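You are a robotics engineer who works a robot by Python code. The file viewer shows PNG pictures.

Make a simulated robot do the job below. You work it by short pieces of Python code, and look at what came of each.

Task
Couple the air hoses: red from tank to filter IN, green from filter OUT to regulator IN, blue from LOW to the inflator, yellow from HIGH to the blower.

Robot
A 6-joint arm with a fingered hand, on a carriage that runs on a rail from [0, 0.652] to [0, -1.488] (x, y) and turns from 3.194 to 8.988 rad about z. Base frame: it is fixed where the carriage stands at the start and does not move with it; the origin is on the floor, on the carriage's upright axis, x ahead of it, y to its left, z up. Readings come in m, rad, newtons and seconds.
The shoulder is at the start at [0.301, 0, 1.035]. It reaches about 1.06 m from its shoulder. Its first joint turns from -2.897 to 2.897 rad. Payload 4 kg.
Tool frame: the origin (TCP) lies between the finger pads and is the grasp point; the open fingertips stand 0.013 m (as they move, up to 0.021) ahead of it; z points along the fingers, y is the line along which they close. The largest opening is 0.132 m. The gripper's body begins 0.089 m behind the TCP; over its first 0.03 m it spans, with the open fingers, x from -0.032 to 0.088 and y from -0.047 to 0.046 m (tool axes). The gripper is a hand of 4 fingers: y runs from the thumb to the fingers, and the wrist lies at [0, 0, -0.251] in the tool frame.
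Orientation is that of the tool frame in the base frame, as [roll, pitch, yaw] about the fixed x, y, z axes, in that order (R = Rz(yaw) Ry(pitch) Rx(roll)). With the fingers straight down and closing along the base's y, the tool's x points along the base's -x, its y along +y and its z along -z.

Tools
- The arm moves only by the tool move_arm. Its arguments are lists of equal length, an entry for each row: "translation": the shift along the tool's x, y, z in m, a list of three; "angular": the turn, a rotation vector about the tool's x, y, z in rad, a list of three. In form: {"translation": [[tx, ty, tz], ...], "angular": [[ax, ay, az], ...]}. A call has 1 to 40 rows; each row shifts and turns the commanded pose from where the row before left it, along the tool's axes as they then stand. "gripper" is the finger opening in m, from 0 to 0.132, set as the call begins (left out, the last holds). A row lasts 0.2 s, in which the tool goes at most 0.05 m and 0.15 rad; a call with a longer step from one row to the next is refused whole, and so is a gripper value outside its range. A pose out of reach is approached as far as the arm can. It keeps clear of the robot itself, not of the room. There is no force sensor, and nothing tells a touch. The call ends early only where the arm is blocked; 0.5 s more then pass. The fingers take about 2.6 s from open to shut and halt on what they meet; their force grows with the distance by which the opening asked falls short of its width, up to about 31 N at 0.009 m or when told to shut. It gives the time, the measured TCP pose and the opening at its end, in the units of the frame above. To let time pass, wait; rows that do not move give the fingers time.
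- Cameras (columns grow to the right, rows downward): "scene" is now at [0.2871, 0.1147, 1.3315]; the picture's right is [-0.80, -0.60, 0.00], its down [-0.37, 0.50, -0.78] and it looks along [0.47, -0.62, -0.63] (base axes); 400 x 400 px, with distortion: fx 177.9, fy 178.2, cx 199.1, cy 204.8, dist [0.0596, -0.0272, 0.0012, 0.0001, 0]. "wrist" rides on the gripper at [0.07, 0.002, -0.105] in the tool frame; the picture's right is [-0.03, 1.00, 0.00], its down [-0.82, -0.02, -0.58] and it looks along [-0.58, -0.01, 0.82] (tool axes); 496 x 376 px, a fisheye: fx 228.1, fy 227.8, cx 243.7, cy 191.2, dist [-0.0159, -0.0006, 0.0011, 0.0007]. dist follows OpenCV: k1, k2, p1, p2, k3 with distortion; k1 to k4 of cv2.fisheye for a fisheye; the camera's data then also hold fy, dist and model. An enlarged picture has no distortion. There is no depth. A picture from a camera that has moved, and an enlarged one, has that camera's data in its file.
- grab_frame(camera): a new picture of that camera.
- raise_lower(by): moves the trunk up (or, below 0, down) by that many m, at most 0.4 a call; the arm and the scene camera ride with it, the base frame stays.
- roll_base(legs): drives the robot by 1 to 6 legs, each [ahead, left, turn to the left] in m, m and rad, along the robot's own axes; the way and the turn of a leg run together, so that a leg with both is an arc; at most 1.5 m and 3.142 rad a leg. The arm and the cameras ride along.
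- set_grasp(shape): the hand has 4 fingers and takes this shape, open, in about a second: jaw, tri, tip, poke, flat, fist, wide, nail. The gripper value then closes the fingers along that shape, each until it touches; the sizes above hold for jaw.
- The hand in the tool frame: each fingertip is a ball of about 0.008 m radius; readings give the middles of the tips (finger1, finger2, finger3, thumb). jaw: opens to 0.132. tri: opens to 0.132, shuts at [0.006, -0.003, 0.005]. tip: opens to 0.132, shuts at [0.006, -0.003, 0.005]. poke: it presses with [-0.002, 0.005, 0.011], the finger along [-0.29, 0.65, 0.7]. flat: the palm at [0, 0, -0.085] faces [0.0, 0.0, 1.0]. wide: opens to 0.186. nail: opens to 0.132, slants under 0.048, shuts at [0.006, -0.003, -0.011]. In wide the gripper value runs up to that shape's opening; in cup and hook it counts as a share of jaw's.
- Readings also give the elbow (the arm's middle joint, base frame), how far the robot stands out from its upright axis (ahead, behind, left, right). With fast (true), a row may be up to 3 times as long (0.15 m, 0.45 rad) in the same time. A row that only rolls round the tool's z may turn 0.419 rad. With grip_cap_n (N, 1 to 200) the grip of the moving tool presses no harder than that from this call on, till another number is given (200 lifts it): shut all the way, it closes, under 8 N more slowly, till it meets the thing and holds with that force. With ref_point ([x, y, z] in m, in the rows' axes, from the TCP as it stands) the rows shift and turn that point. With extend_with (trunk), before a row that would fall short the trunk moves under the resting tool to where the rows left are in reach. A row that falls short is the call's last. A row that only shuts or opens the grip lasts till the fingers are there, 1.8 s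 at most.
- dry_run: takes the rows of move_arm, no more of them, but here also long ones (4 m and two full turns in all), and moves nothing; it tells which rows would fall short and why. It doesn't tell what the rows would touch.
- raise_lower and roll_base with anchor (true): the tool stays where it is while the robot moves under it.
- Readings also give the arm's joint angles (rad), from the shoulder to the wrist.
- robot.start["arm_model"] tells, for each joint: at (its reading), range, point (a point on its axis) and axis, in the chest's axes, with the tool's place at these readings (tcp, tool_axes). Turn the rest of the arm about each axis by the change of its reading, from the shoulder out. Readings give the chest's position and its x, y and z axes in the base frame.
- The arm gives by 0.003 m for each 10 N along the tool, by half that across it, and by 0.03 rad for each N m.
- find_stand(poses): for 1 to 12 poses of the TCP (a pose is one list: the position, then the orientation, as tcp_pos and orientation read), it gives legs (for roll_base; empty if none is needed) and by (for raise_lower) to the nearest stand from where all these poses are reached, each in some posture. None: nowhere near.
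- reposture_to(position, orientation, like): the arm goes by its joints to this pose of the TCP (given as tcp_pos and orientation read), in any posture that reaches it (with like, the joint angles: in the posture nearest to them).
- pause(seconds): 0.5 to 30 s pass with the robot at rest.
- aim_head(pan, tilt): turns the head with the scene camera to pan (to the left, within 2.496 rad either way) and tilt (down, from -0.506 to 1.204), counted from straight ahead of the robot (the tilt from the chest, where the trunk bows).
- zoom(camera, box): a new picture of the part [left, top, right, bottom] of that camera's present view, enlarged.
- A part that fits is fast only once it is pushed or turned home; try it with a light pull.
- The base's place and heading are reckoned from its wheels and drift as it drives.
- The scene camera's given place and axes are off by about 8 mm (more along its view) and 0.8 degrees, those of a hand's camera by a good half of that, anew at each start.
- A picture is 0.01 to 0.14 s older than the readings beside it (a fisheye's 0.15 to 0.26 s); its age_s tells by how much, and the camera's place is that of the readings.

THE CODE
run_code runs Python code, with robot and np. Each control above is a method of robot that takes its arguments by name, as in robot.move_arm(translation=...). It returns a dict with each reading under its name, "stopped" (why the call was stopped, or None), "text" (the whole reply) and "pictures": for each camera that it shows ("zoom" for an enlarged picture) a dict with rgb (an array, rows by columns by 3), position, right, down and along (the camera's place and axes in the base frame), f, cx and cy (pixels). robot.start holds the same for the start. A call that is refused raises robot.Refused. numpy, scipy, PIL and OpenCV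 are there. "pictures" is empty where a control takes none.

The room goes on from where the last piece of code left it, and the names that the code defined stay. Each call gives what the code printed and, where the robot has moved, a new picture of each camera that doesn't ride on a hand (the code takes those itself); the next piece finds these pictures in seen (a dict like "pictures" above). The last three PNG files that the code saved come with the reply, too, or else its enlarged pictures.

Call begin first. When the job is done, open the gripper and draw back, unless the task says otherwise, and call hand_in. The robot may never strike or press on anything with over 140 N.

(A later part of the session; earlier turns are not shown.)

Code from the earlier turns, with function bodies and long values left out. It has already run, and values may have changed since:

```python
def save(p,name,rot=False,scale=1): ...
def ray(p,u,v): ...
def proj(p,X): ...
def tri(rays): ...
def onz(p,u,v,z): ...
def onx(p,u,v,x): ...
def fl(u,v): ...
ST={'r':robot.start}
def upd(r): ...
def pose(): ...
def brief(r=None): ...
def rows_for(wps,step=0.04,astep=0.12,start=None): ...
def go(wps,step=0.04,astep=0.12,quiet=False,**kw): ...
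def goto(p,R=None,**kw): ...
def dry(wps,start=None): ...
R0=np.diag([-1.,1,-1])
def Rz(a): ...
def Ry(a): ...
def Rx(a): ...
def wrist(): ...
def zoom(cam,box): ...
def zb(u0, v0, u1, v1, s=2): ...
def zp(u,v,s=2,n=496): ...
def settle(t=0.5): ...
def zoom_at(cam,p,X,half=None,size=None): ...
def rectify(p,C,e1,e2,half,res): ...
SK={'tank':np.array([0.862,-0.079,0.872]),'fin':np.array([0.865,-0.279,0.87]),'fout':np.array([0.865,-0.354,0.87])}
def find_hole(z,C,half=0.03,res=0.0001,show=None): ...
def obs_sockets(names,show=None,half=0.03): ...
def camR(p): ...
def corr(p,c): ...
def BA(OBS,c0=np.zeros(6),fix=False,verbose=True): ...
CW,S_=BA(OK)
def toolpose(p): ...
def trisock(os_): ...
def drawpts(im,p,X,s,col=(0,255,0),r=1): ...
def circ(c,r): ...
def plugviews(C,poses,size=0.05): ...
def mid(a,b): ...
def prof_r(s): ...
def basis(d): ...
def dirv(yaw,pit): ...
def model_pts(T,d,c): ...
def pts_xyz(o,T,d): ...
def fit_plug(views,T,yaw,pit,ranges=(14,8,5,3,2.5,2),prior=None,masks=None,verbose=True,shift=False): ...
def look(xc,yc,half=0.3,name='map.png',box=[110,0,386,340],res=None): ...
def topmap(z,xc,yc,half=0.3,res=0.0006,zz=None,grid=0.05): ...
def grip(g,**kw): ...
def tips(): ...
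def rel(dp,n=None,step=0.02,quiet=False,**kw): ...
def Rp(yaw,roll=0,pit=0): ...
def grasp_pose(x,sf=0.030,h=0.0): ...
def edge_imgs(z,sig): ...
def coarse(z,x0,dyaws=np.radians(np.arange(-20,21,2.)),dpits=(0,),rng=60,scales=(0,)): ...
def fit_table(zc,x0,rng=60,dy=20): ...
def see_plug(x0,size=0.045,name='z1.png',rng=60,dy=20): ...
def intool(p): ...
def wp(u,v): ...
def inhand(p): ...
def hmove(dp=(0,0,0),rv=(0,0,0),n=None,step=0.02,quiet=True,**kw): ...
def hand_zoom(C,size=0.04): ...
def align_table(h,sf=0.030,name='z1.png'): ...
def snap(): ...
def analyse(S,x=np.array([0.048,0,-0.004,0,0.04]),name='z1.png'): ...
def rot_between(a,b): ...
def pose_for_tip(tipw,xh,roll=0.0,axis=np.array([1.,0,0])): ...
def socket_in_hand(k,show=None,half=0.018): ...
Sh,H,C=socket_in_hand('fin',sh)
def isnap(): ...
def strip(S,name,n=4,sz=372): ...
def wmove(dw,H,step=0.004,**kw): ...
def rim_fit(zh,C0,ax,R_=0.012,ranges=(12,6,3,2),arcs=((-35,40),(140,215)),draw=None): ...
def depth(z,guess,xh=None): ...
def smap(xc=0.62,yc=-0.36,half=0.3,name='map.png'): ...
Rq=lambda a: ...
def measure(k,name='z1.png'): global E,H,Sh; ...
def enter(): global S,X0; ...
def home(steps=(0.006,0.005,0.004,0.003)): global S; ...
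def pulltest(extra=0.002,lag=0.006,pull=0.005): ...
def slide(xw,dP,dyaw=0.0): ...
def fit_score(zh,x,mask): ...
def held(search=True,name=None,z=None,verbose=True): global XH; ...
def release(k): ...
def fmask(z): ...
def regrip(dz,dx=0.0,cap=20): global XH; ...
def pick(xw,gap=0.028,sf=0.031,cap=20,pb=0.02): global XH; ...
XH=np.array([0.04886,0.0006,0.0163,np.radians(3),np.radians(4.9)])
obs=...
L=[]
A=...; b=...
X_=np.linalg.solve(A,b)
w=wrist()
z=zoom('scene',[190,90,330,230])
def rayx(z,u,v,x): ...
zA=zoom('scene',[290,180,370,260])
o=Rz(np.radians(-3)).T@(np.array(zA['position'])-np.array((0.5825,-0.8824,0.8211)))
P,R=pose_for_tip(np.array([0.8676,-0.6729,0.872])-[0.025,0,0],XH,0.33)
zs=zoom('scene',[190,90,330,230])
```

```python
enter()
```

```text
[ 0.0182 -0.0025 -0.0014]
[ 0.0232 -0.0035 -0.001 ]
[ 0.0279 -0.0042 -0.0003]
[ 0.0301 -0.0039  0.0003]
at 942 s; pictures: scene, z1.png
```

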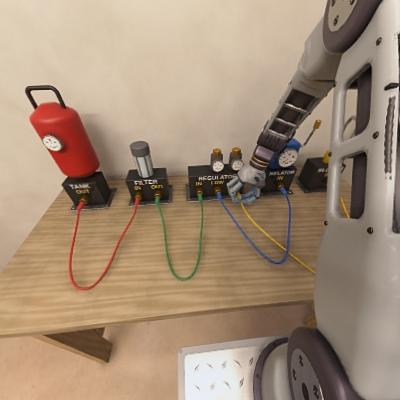

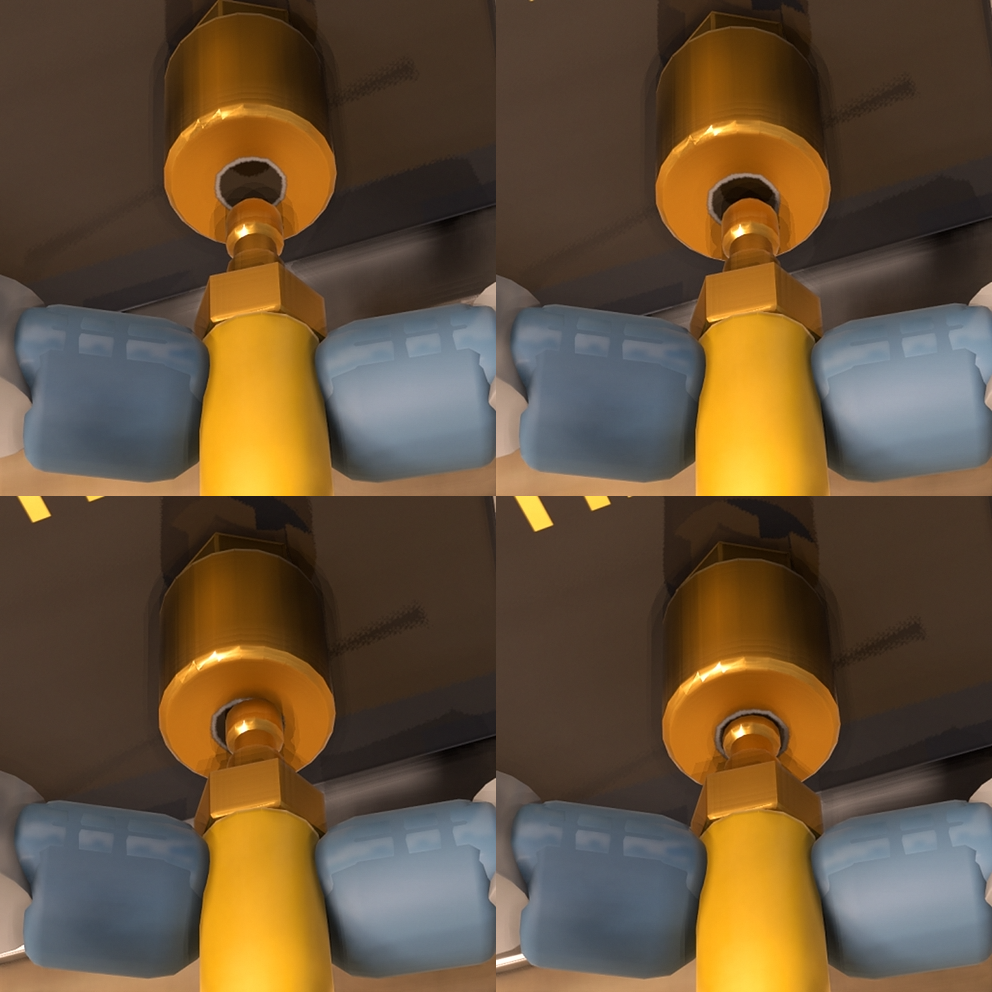

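```python
wmove((0,0.001,0),H,step=0.002); home()
```

```text
[ 0.0353 -0.0029 -0.0018] depth by readings 10.4
[ 0.0394 -0.0017  0.0002] depth by readings 14.5
[ 0.0405 -0.0026 -0.0012] depth by readings 15.6
[ 0.0436 -0.0018  0.0002] depth by readings 18.7
at 948 s; pictures: scene, z1.png
```

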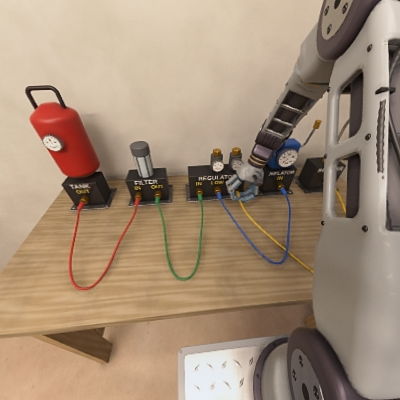

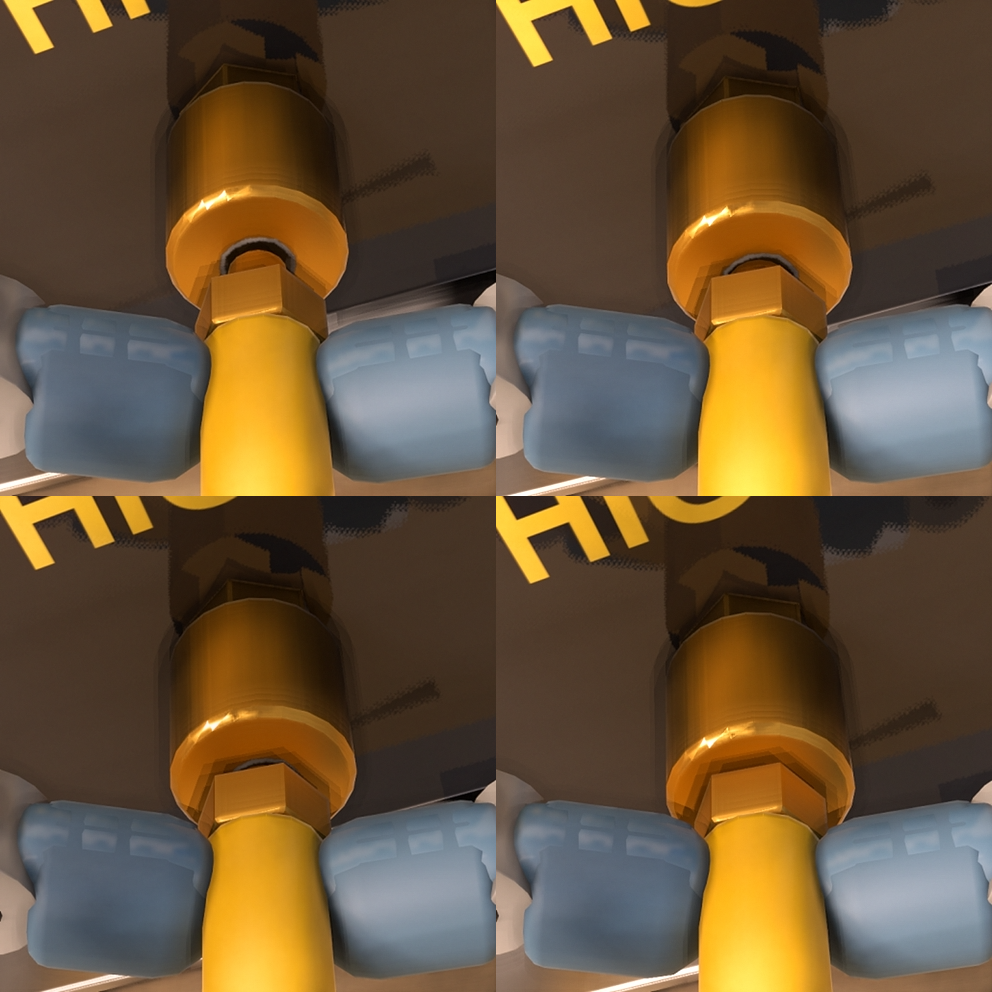

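```python
pulltest(lag=0.007)
```

```text
push depth by readings 20.2
eased depth by readings 19.4
pull depth by readings 18.8
eased depth by readings 19.3
at 953 s; pictures: scene, z1.png
```

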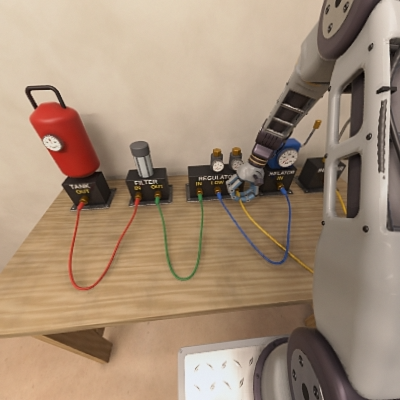

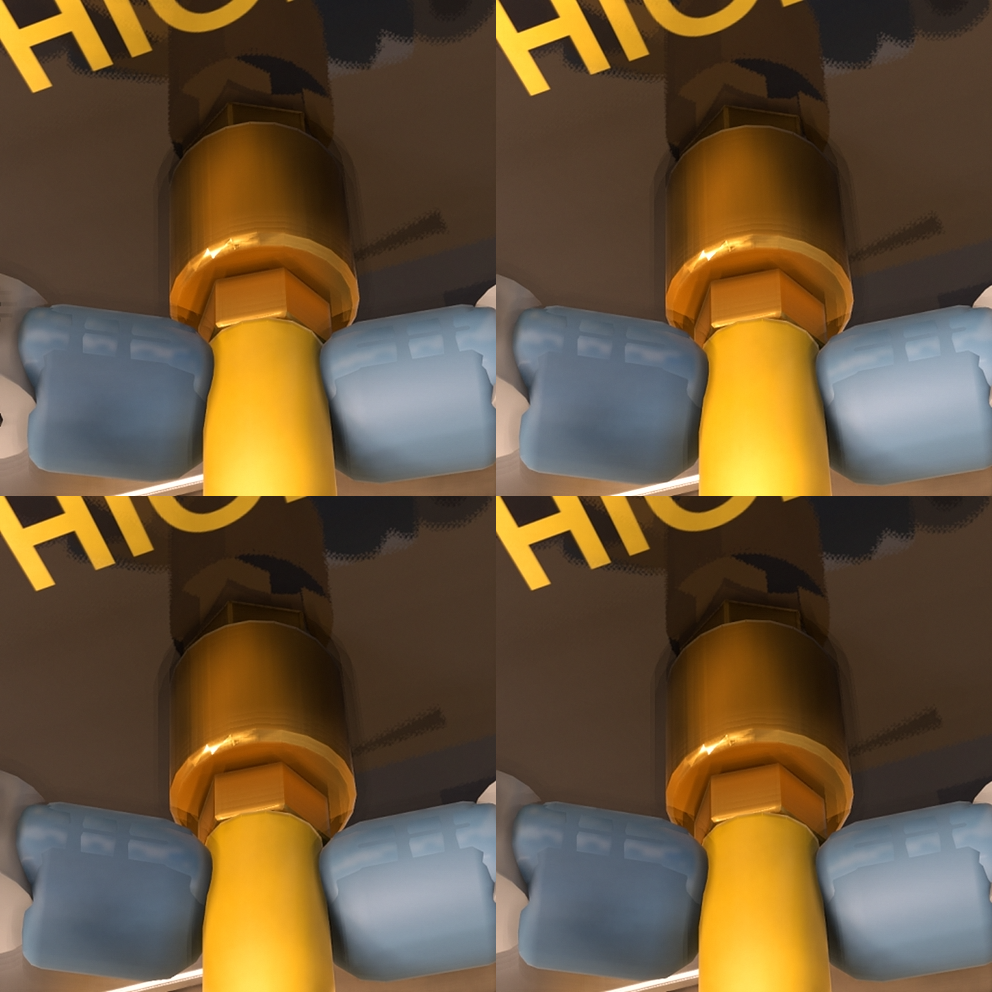

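```python
grip(0.028); settle(); print(ST['r']['tcp_pos'])
hmove((-0.022,0,0.036),step=0.01)
p,R=pose()
goto((0.75,p[1],0.925),R,step=0.015)
goto((0.72,-0.60,0.97),R0,step=0.015,astep=0.08,gripper=0.132); settle(1.0)
w=wrist(); save(w,'z2.png',True,2)
S=[zoom_at('wrist',corr(w,CW),SK[k]-[0.005,0,0],half=24) for k in ('rin','low','high')]; strip(S,'z1.png',3,400)
```

```text
[0.8338, -0.6671, 0.8613]
t 957.8 pos [0.7485, -0.68, 0.9256] ori [2.812, -0.081, 3.132] gap 0.0271 q [0.243, 0.386, 0.0, 2.014, 0.379, 0.934, -2.044] stopped None
t 959.7 pos [0.719, -0.5998, 0.9705] ori [3.14, -0.002, -3.136] gap 0.129 q [-0.112, 0.182, 0.0, 2.126, 0.002, 0.84, -1.464] stopped None
at 961 s; pictures: scene, z2.png, z1.png
```

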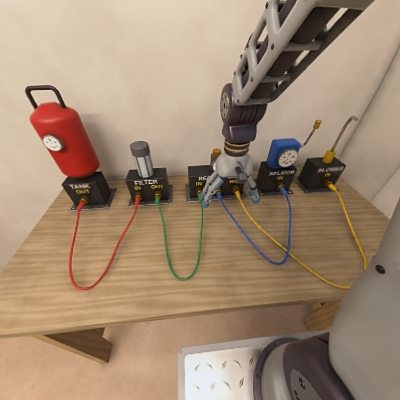

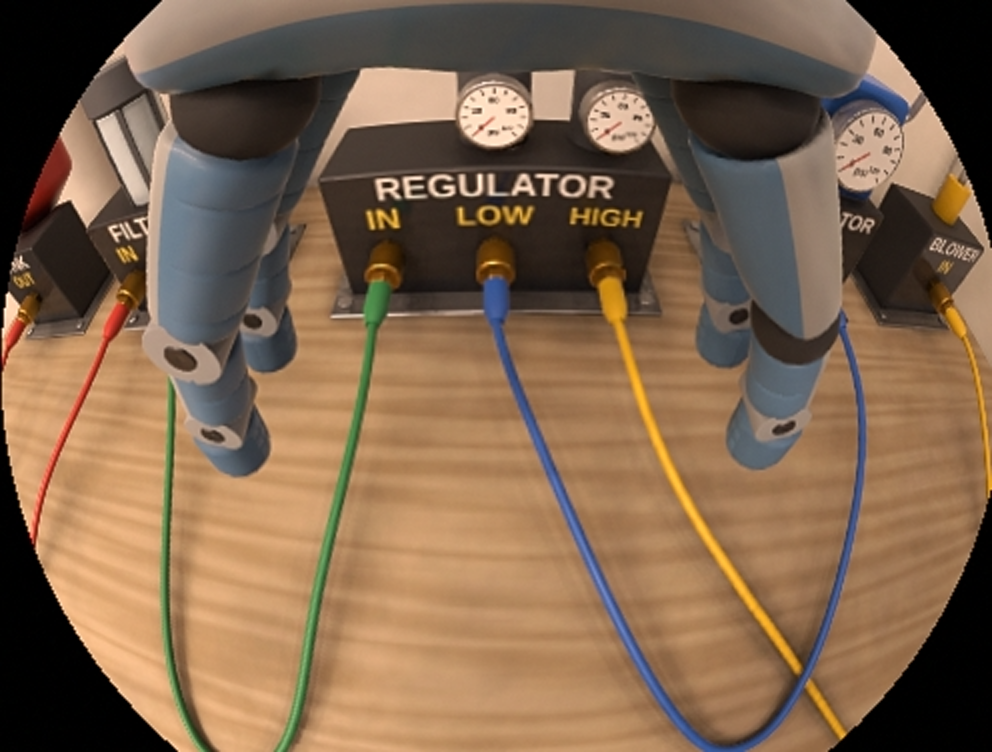

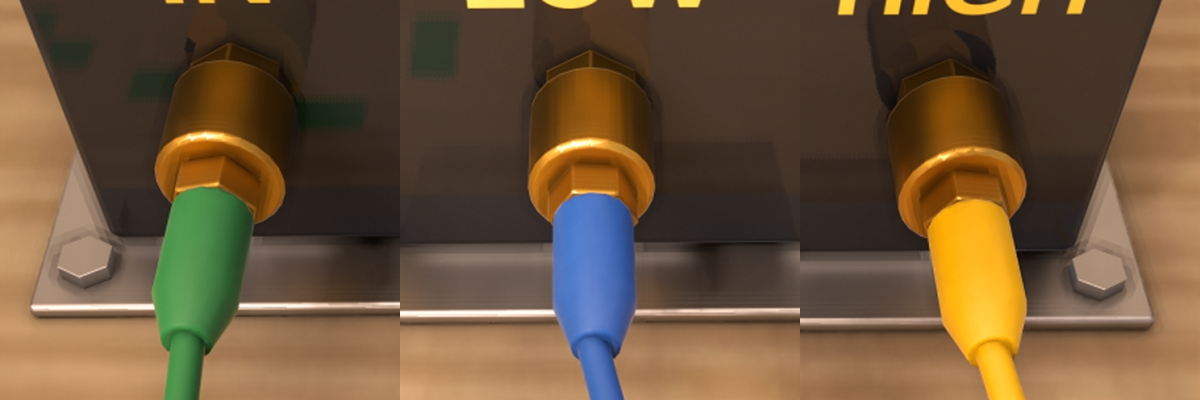

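```python
S=[]
goto((0.72,-0.93,1.0),R0); settle(); w=wrist(); save(w,'z2.png',True,1.5)
S2=[zoom_at('wrist',corr(w,CW),SK[k]-[0.005,0,0],half=20) for k in ('inf','blo')]
goto((0.72,-0.32,1.0),R0); settle(); w=wrist()
S1=[zoom_at('wrist',corr(w,CW),SK[k]-[0.005,0,0],half=20) for k in ('fin','fout')]
goto((0.72,-0.10,1.0),Rq(10)); settle(); w=wrist()
S0=[zoom_at('wrist',corr(w,CW),SK[k]-[0.005,0,0],half=20) for k in ('tank',)]
strip(S0+S1+S2,'z1.png',3,400)
go([((0.66,-0.2,1.12),R0),((0.64,-0.6,1.2),R0)]); settle(1.0)
zs=zoom('scene',[20,60,400,330]); save(zs,'z3.png',False,2.5)
```

```text
t 963.4 pos [0.719, -0.9295, 1.0014] ori [-3.139, 0.001, 3.14] gap 0.1321 q [0.595, 0.309, 0.0, 1.848, -0.002, 0.981, -2.161] stopped None
t 967.5 pos [0.7218, -0.321, 1.0022] ori [-3.134, 0.003, 3.14] gap 0.1321 q [-0.661, 0.375, 0.0, 1.747, -0.009, 1.023, -0.899] stopped None
t 969.8 pos [0.7188, -0.1013, 0.9989] ori [3.138, -0.002, -2.969] gap 0.1321 q [-0.915, 0.742, 0.0, 1.122, 0.007, 1.278, -0.829] stopped None
t 973.9 pos [0.6425, -0.5987, 1.2015] ori [3.135, 0.006, -3.139] gap 0.1321 q [-0.138, -0.176, 0.0, 1.873, 0.005, 1.442, -1.433] stopped None
at 975 s; pictures: scene, z2.png, z1.png, z3.png
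```

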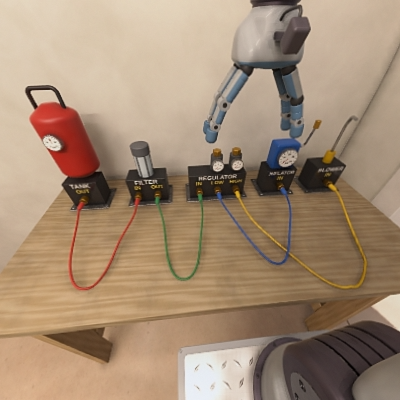

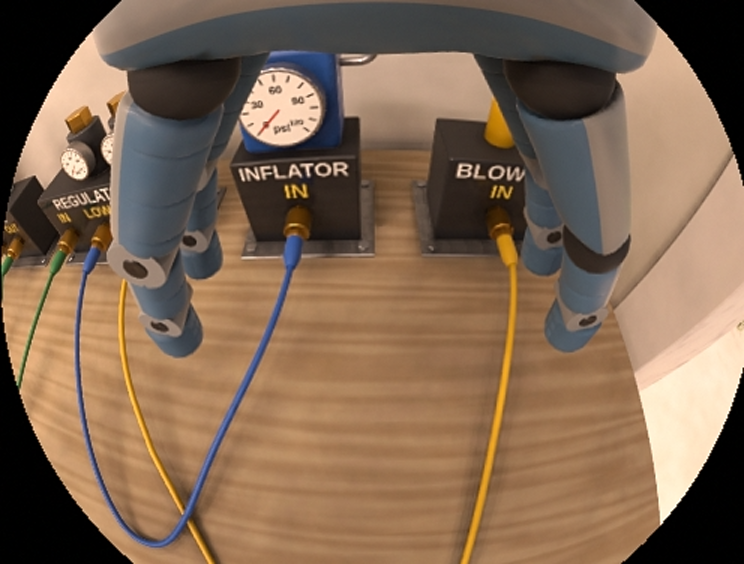

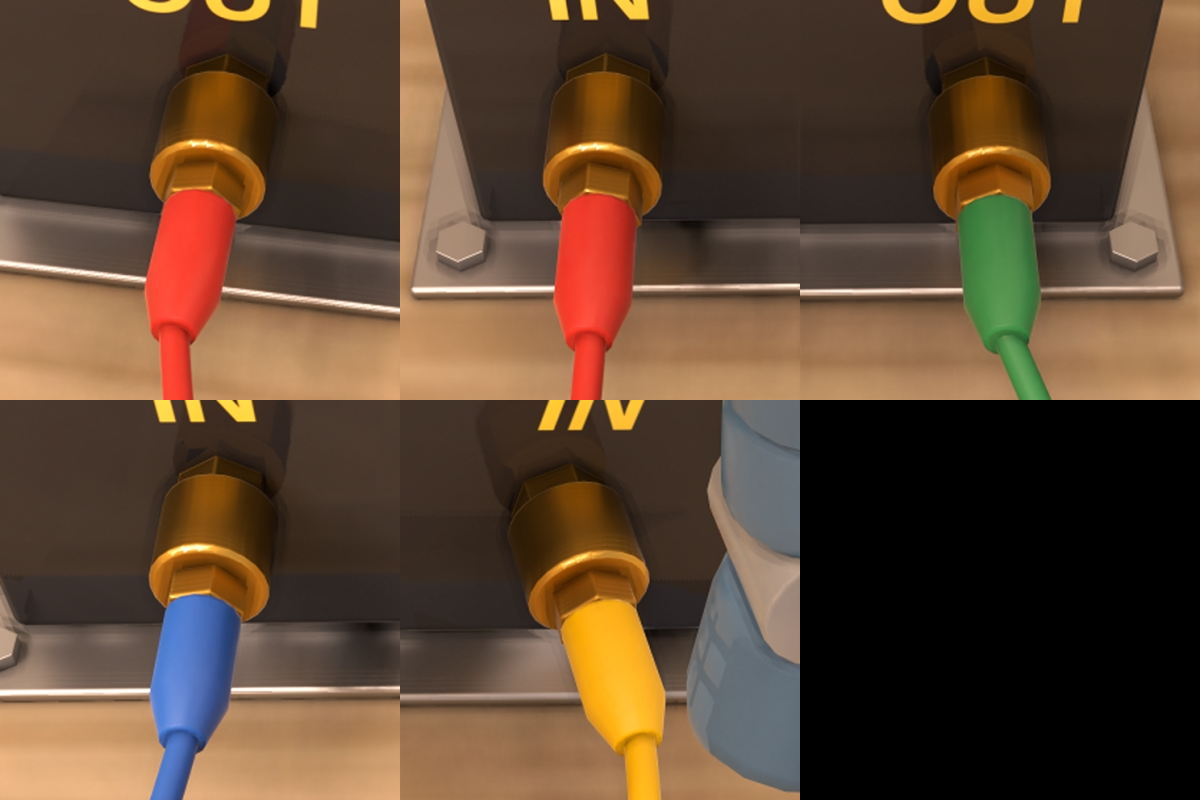

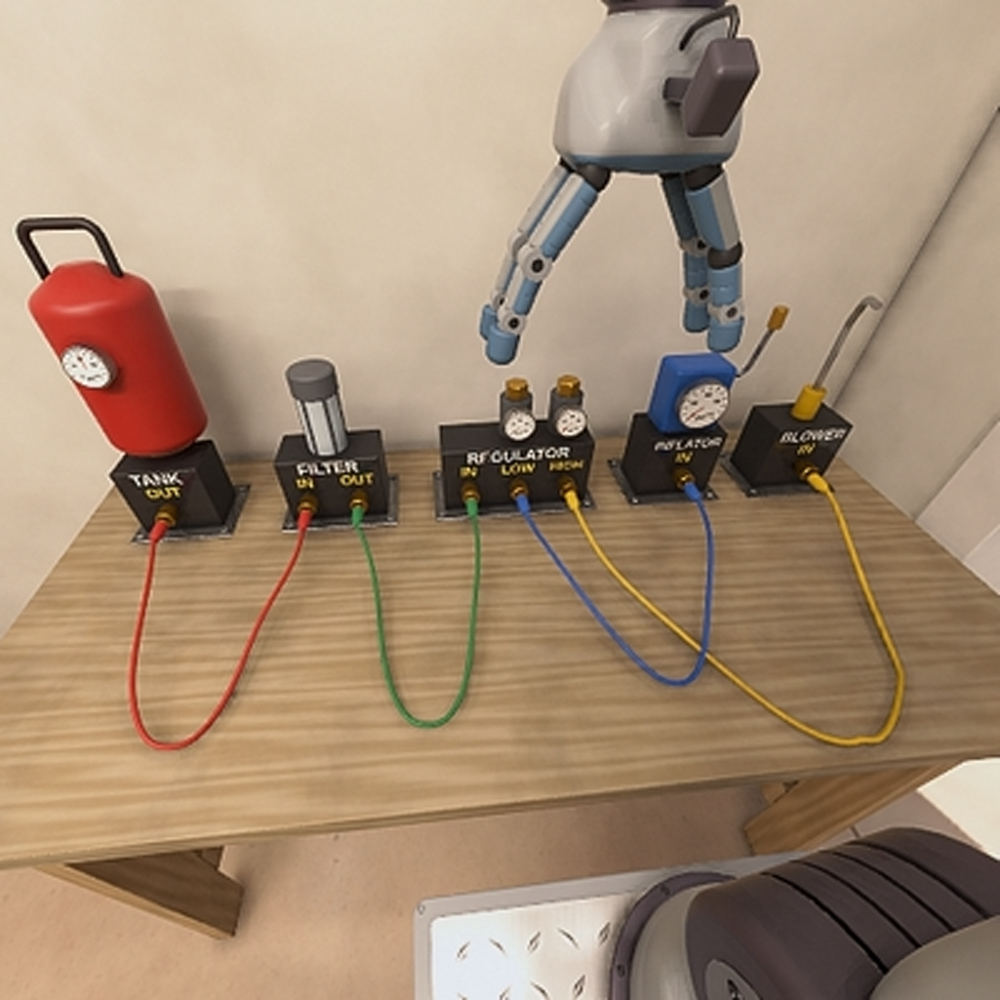

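```python
settle(4.0)
zs=zoom('scene',[180,110,360,300]); save(zs,'z3.png',False,2)
zs=zoom('scene',[20,90,200,300]); save(zs,'z2.png',False,2); brief(ST['r'])
```

```text
t 978.9 pos [0.6425, -0.599, 1.2015] ori [3.14, 0.003, -3.139] gap 0.1321 q [-0.14, -0.176, 0.0, 1.873, 0.002, 1.442, -1.429] stopped None
at 979 s; pictures: scene, z3.png, z2.png
```

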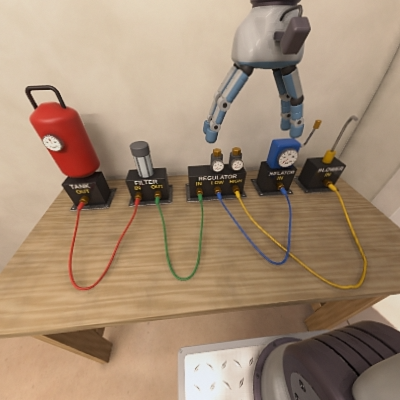

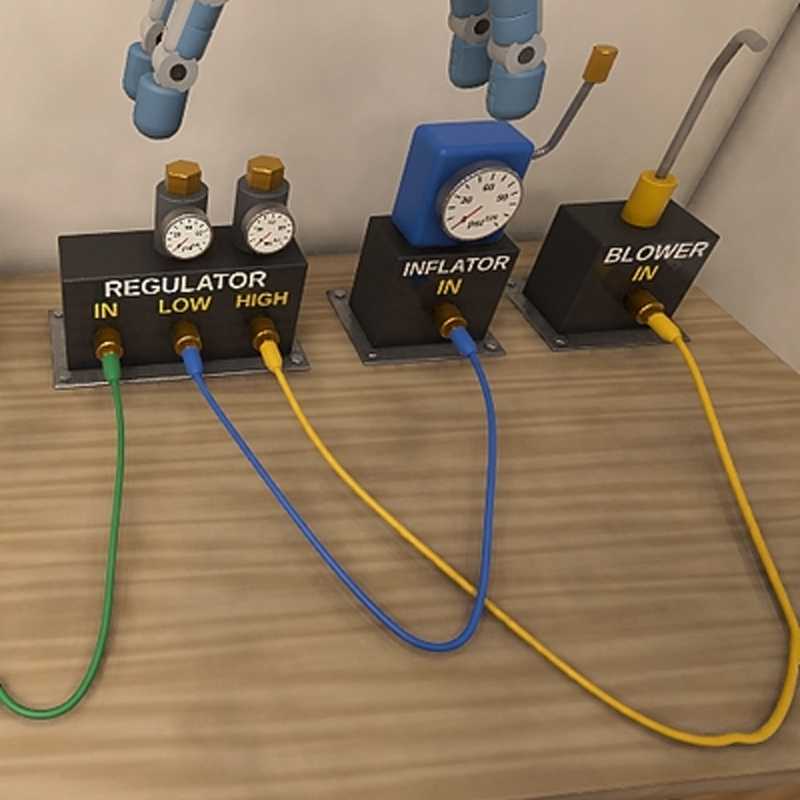

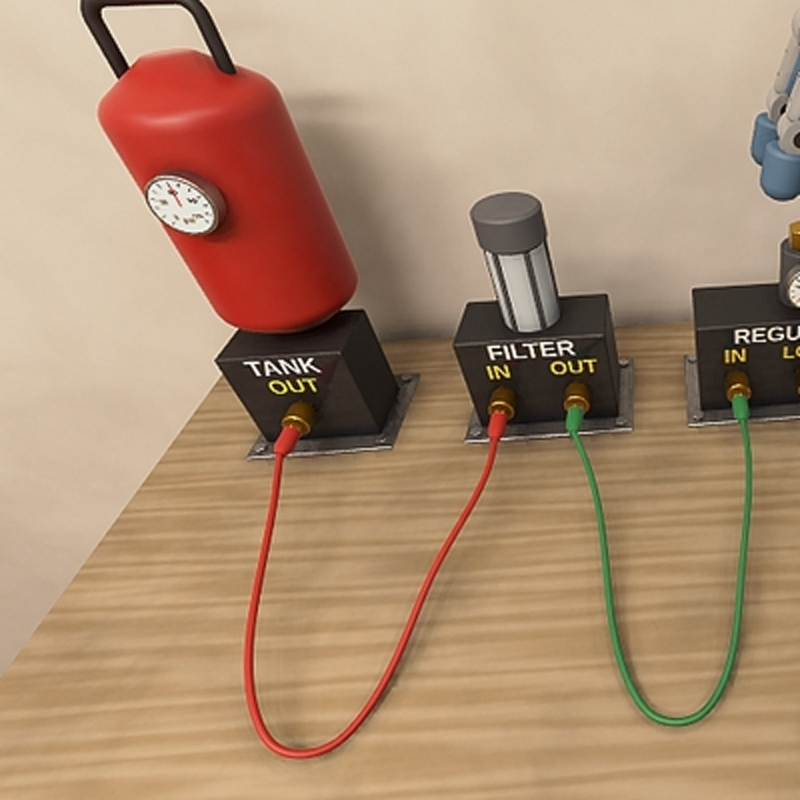

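Request:
hand_in()

```text
Handed in.
```

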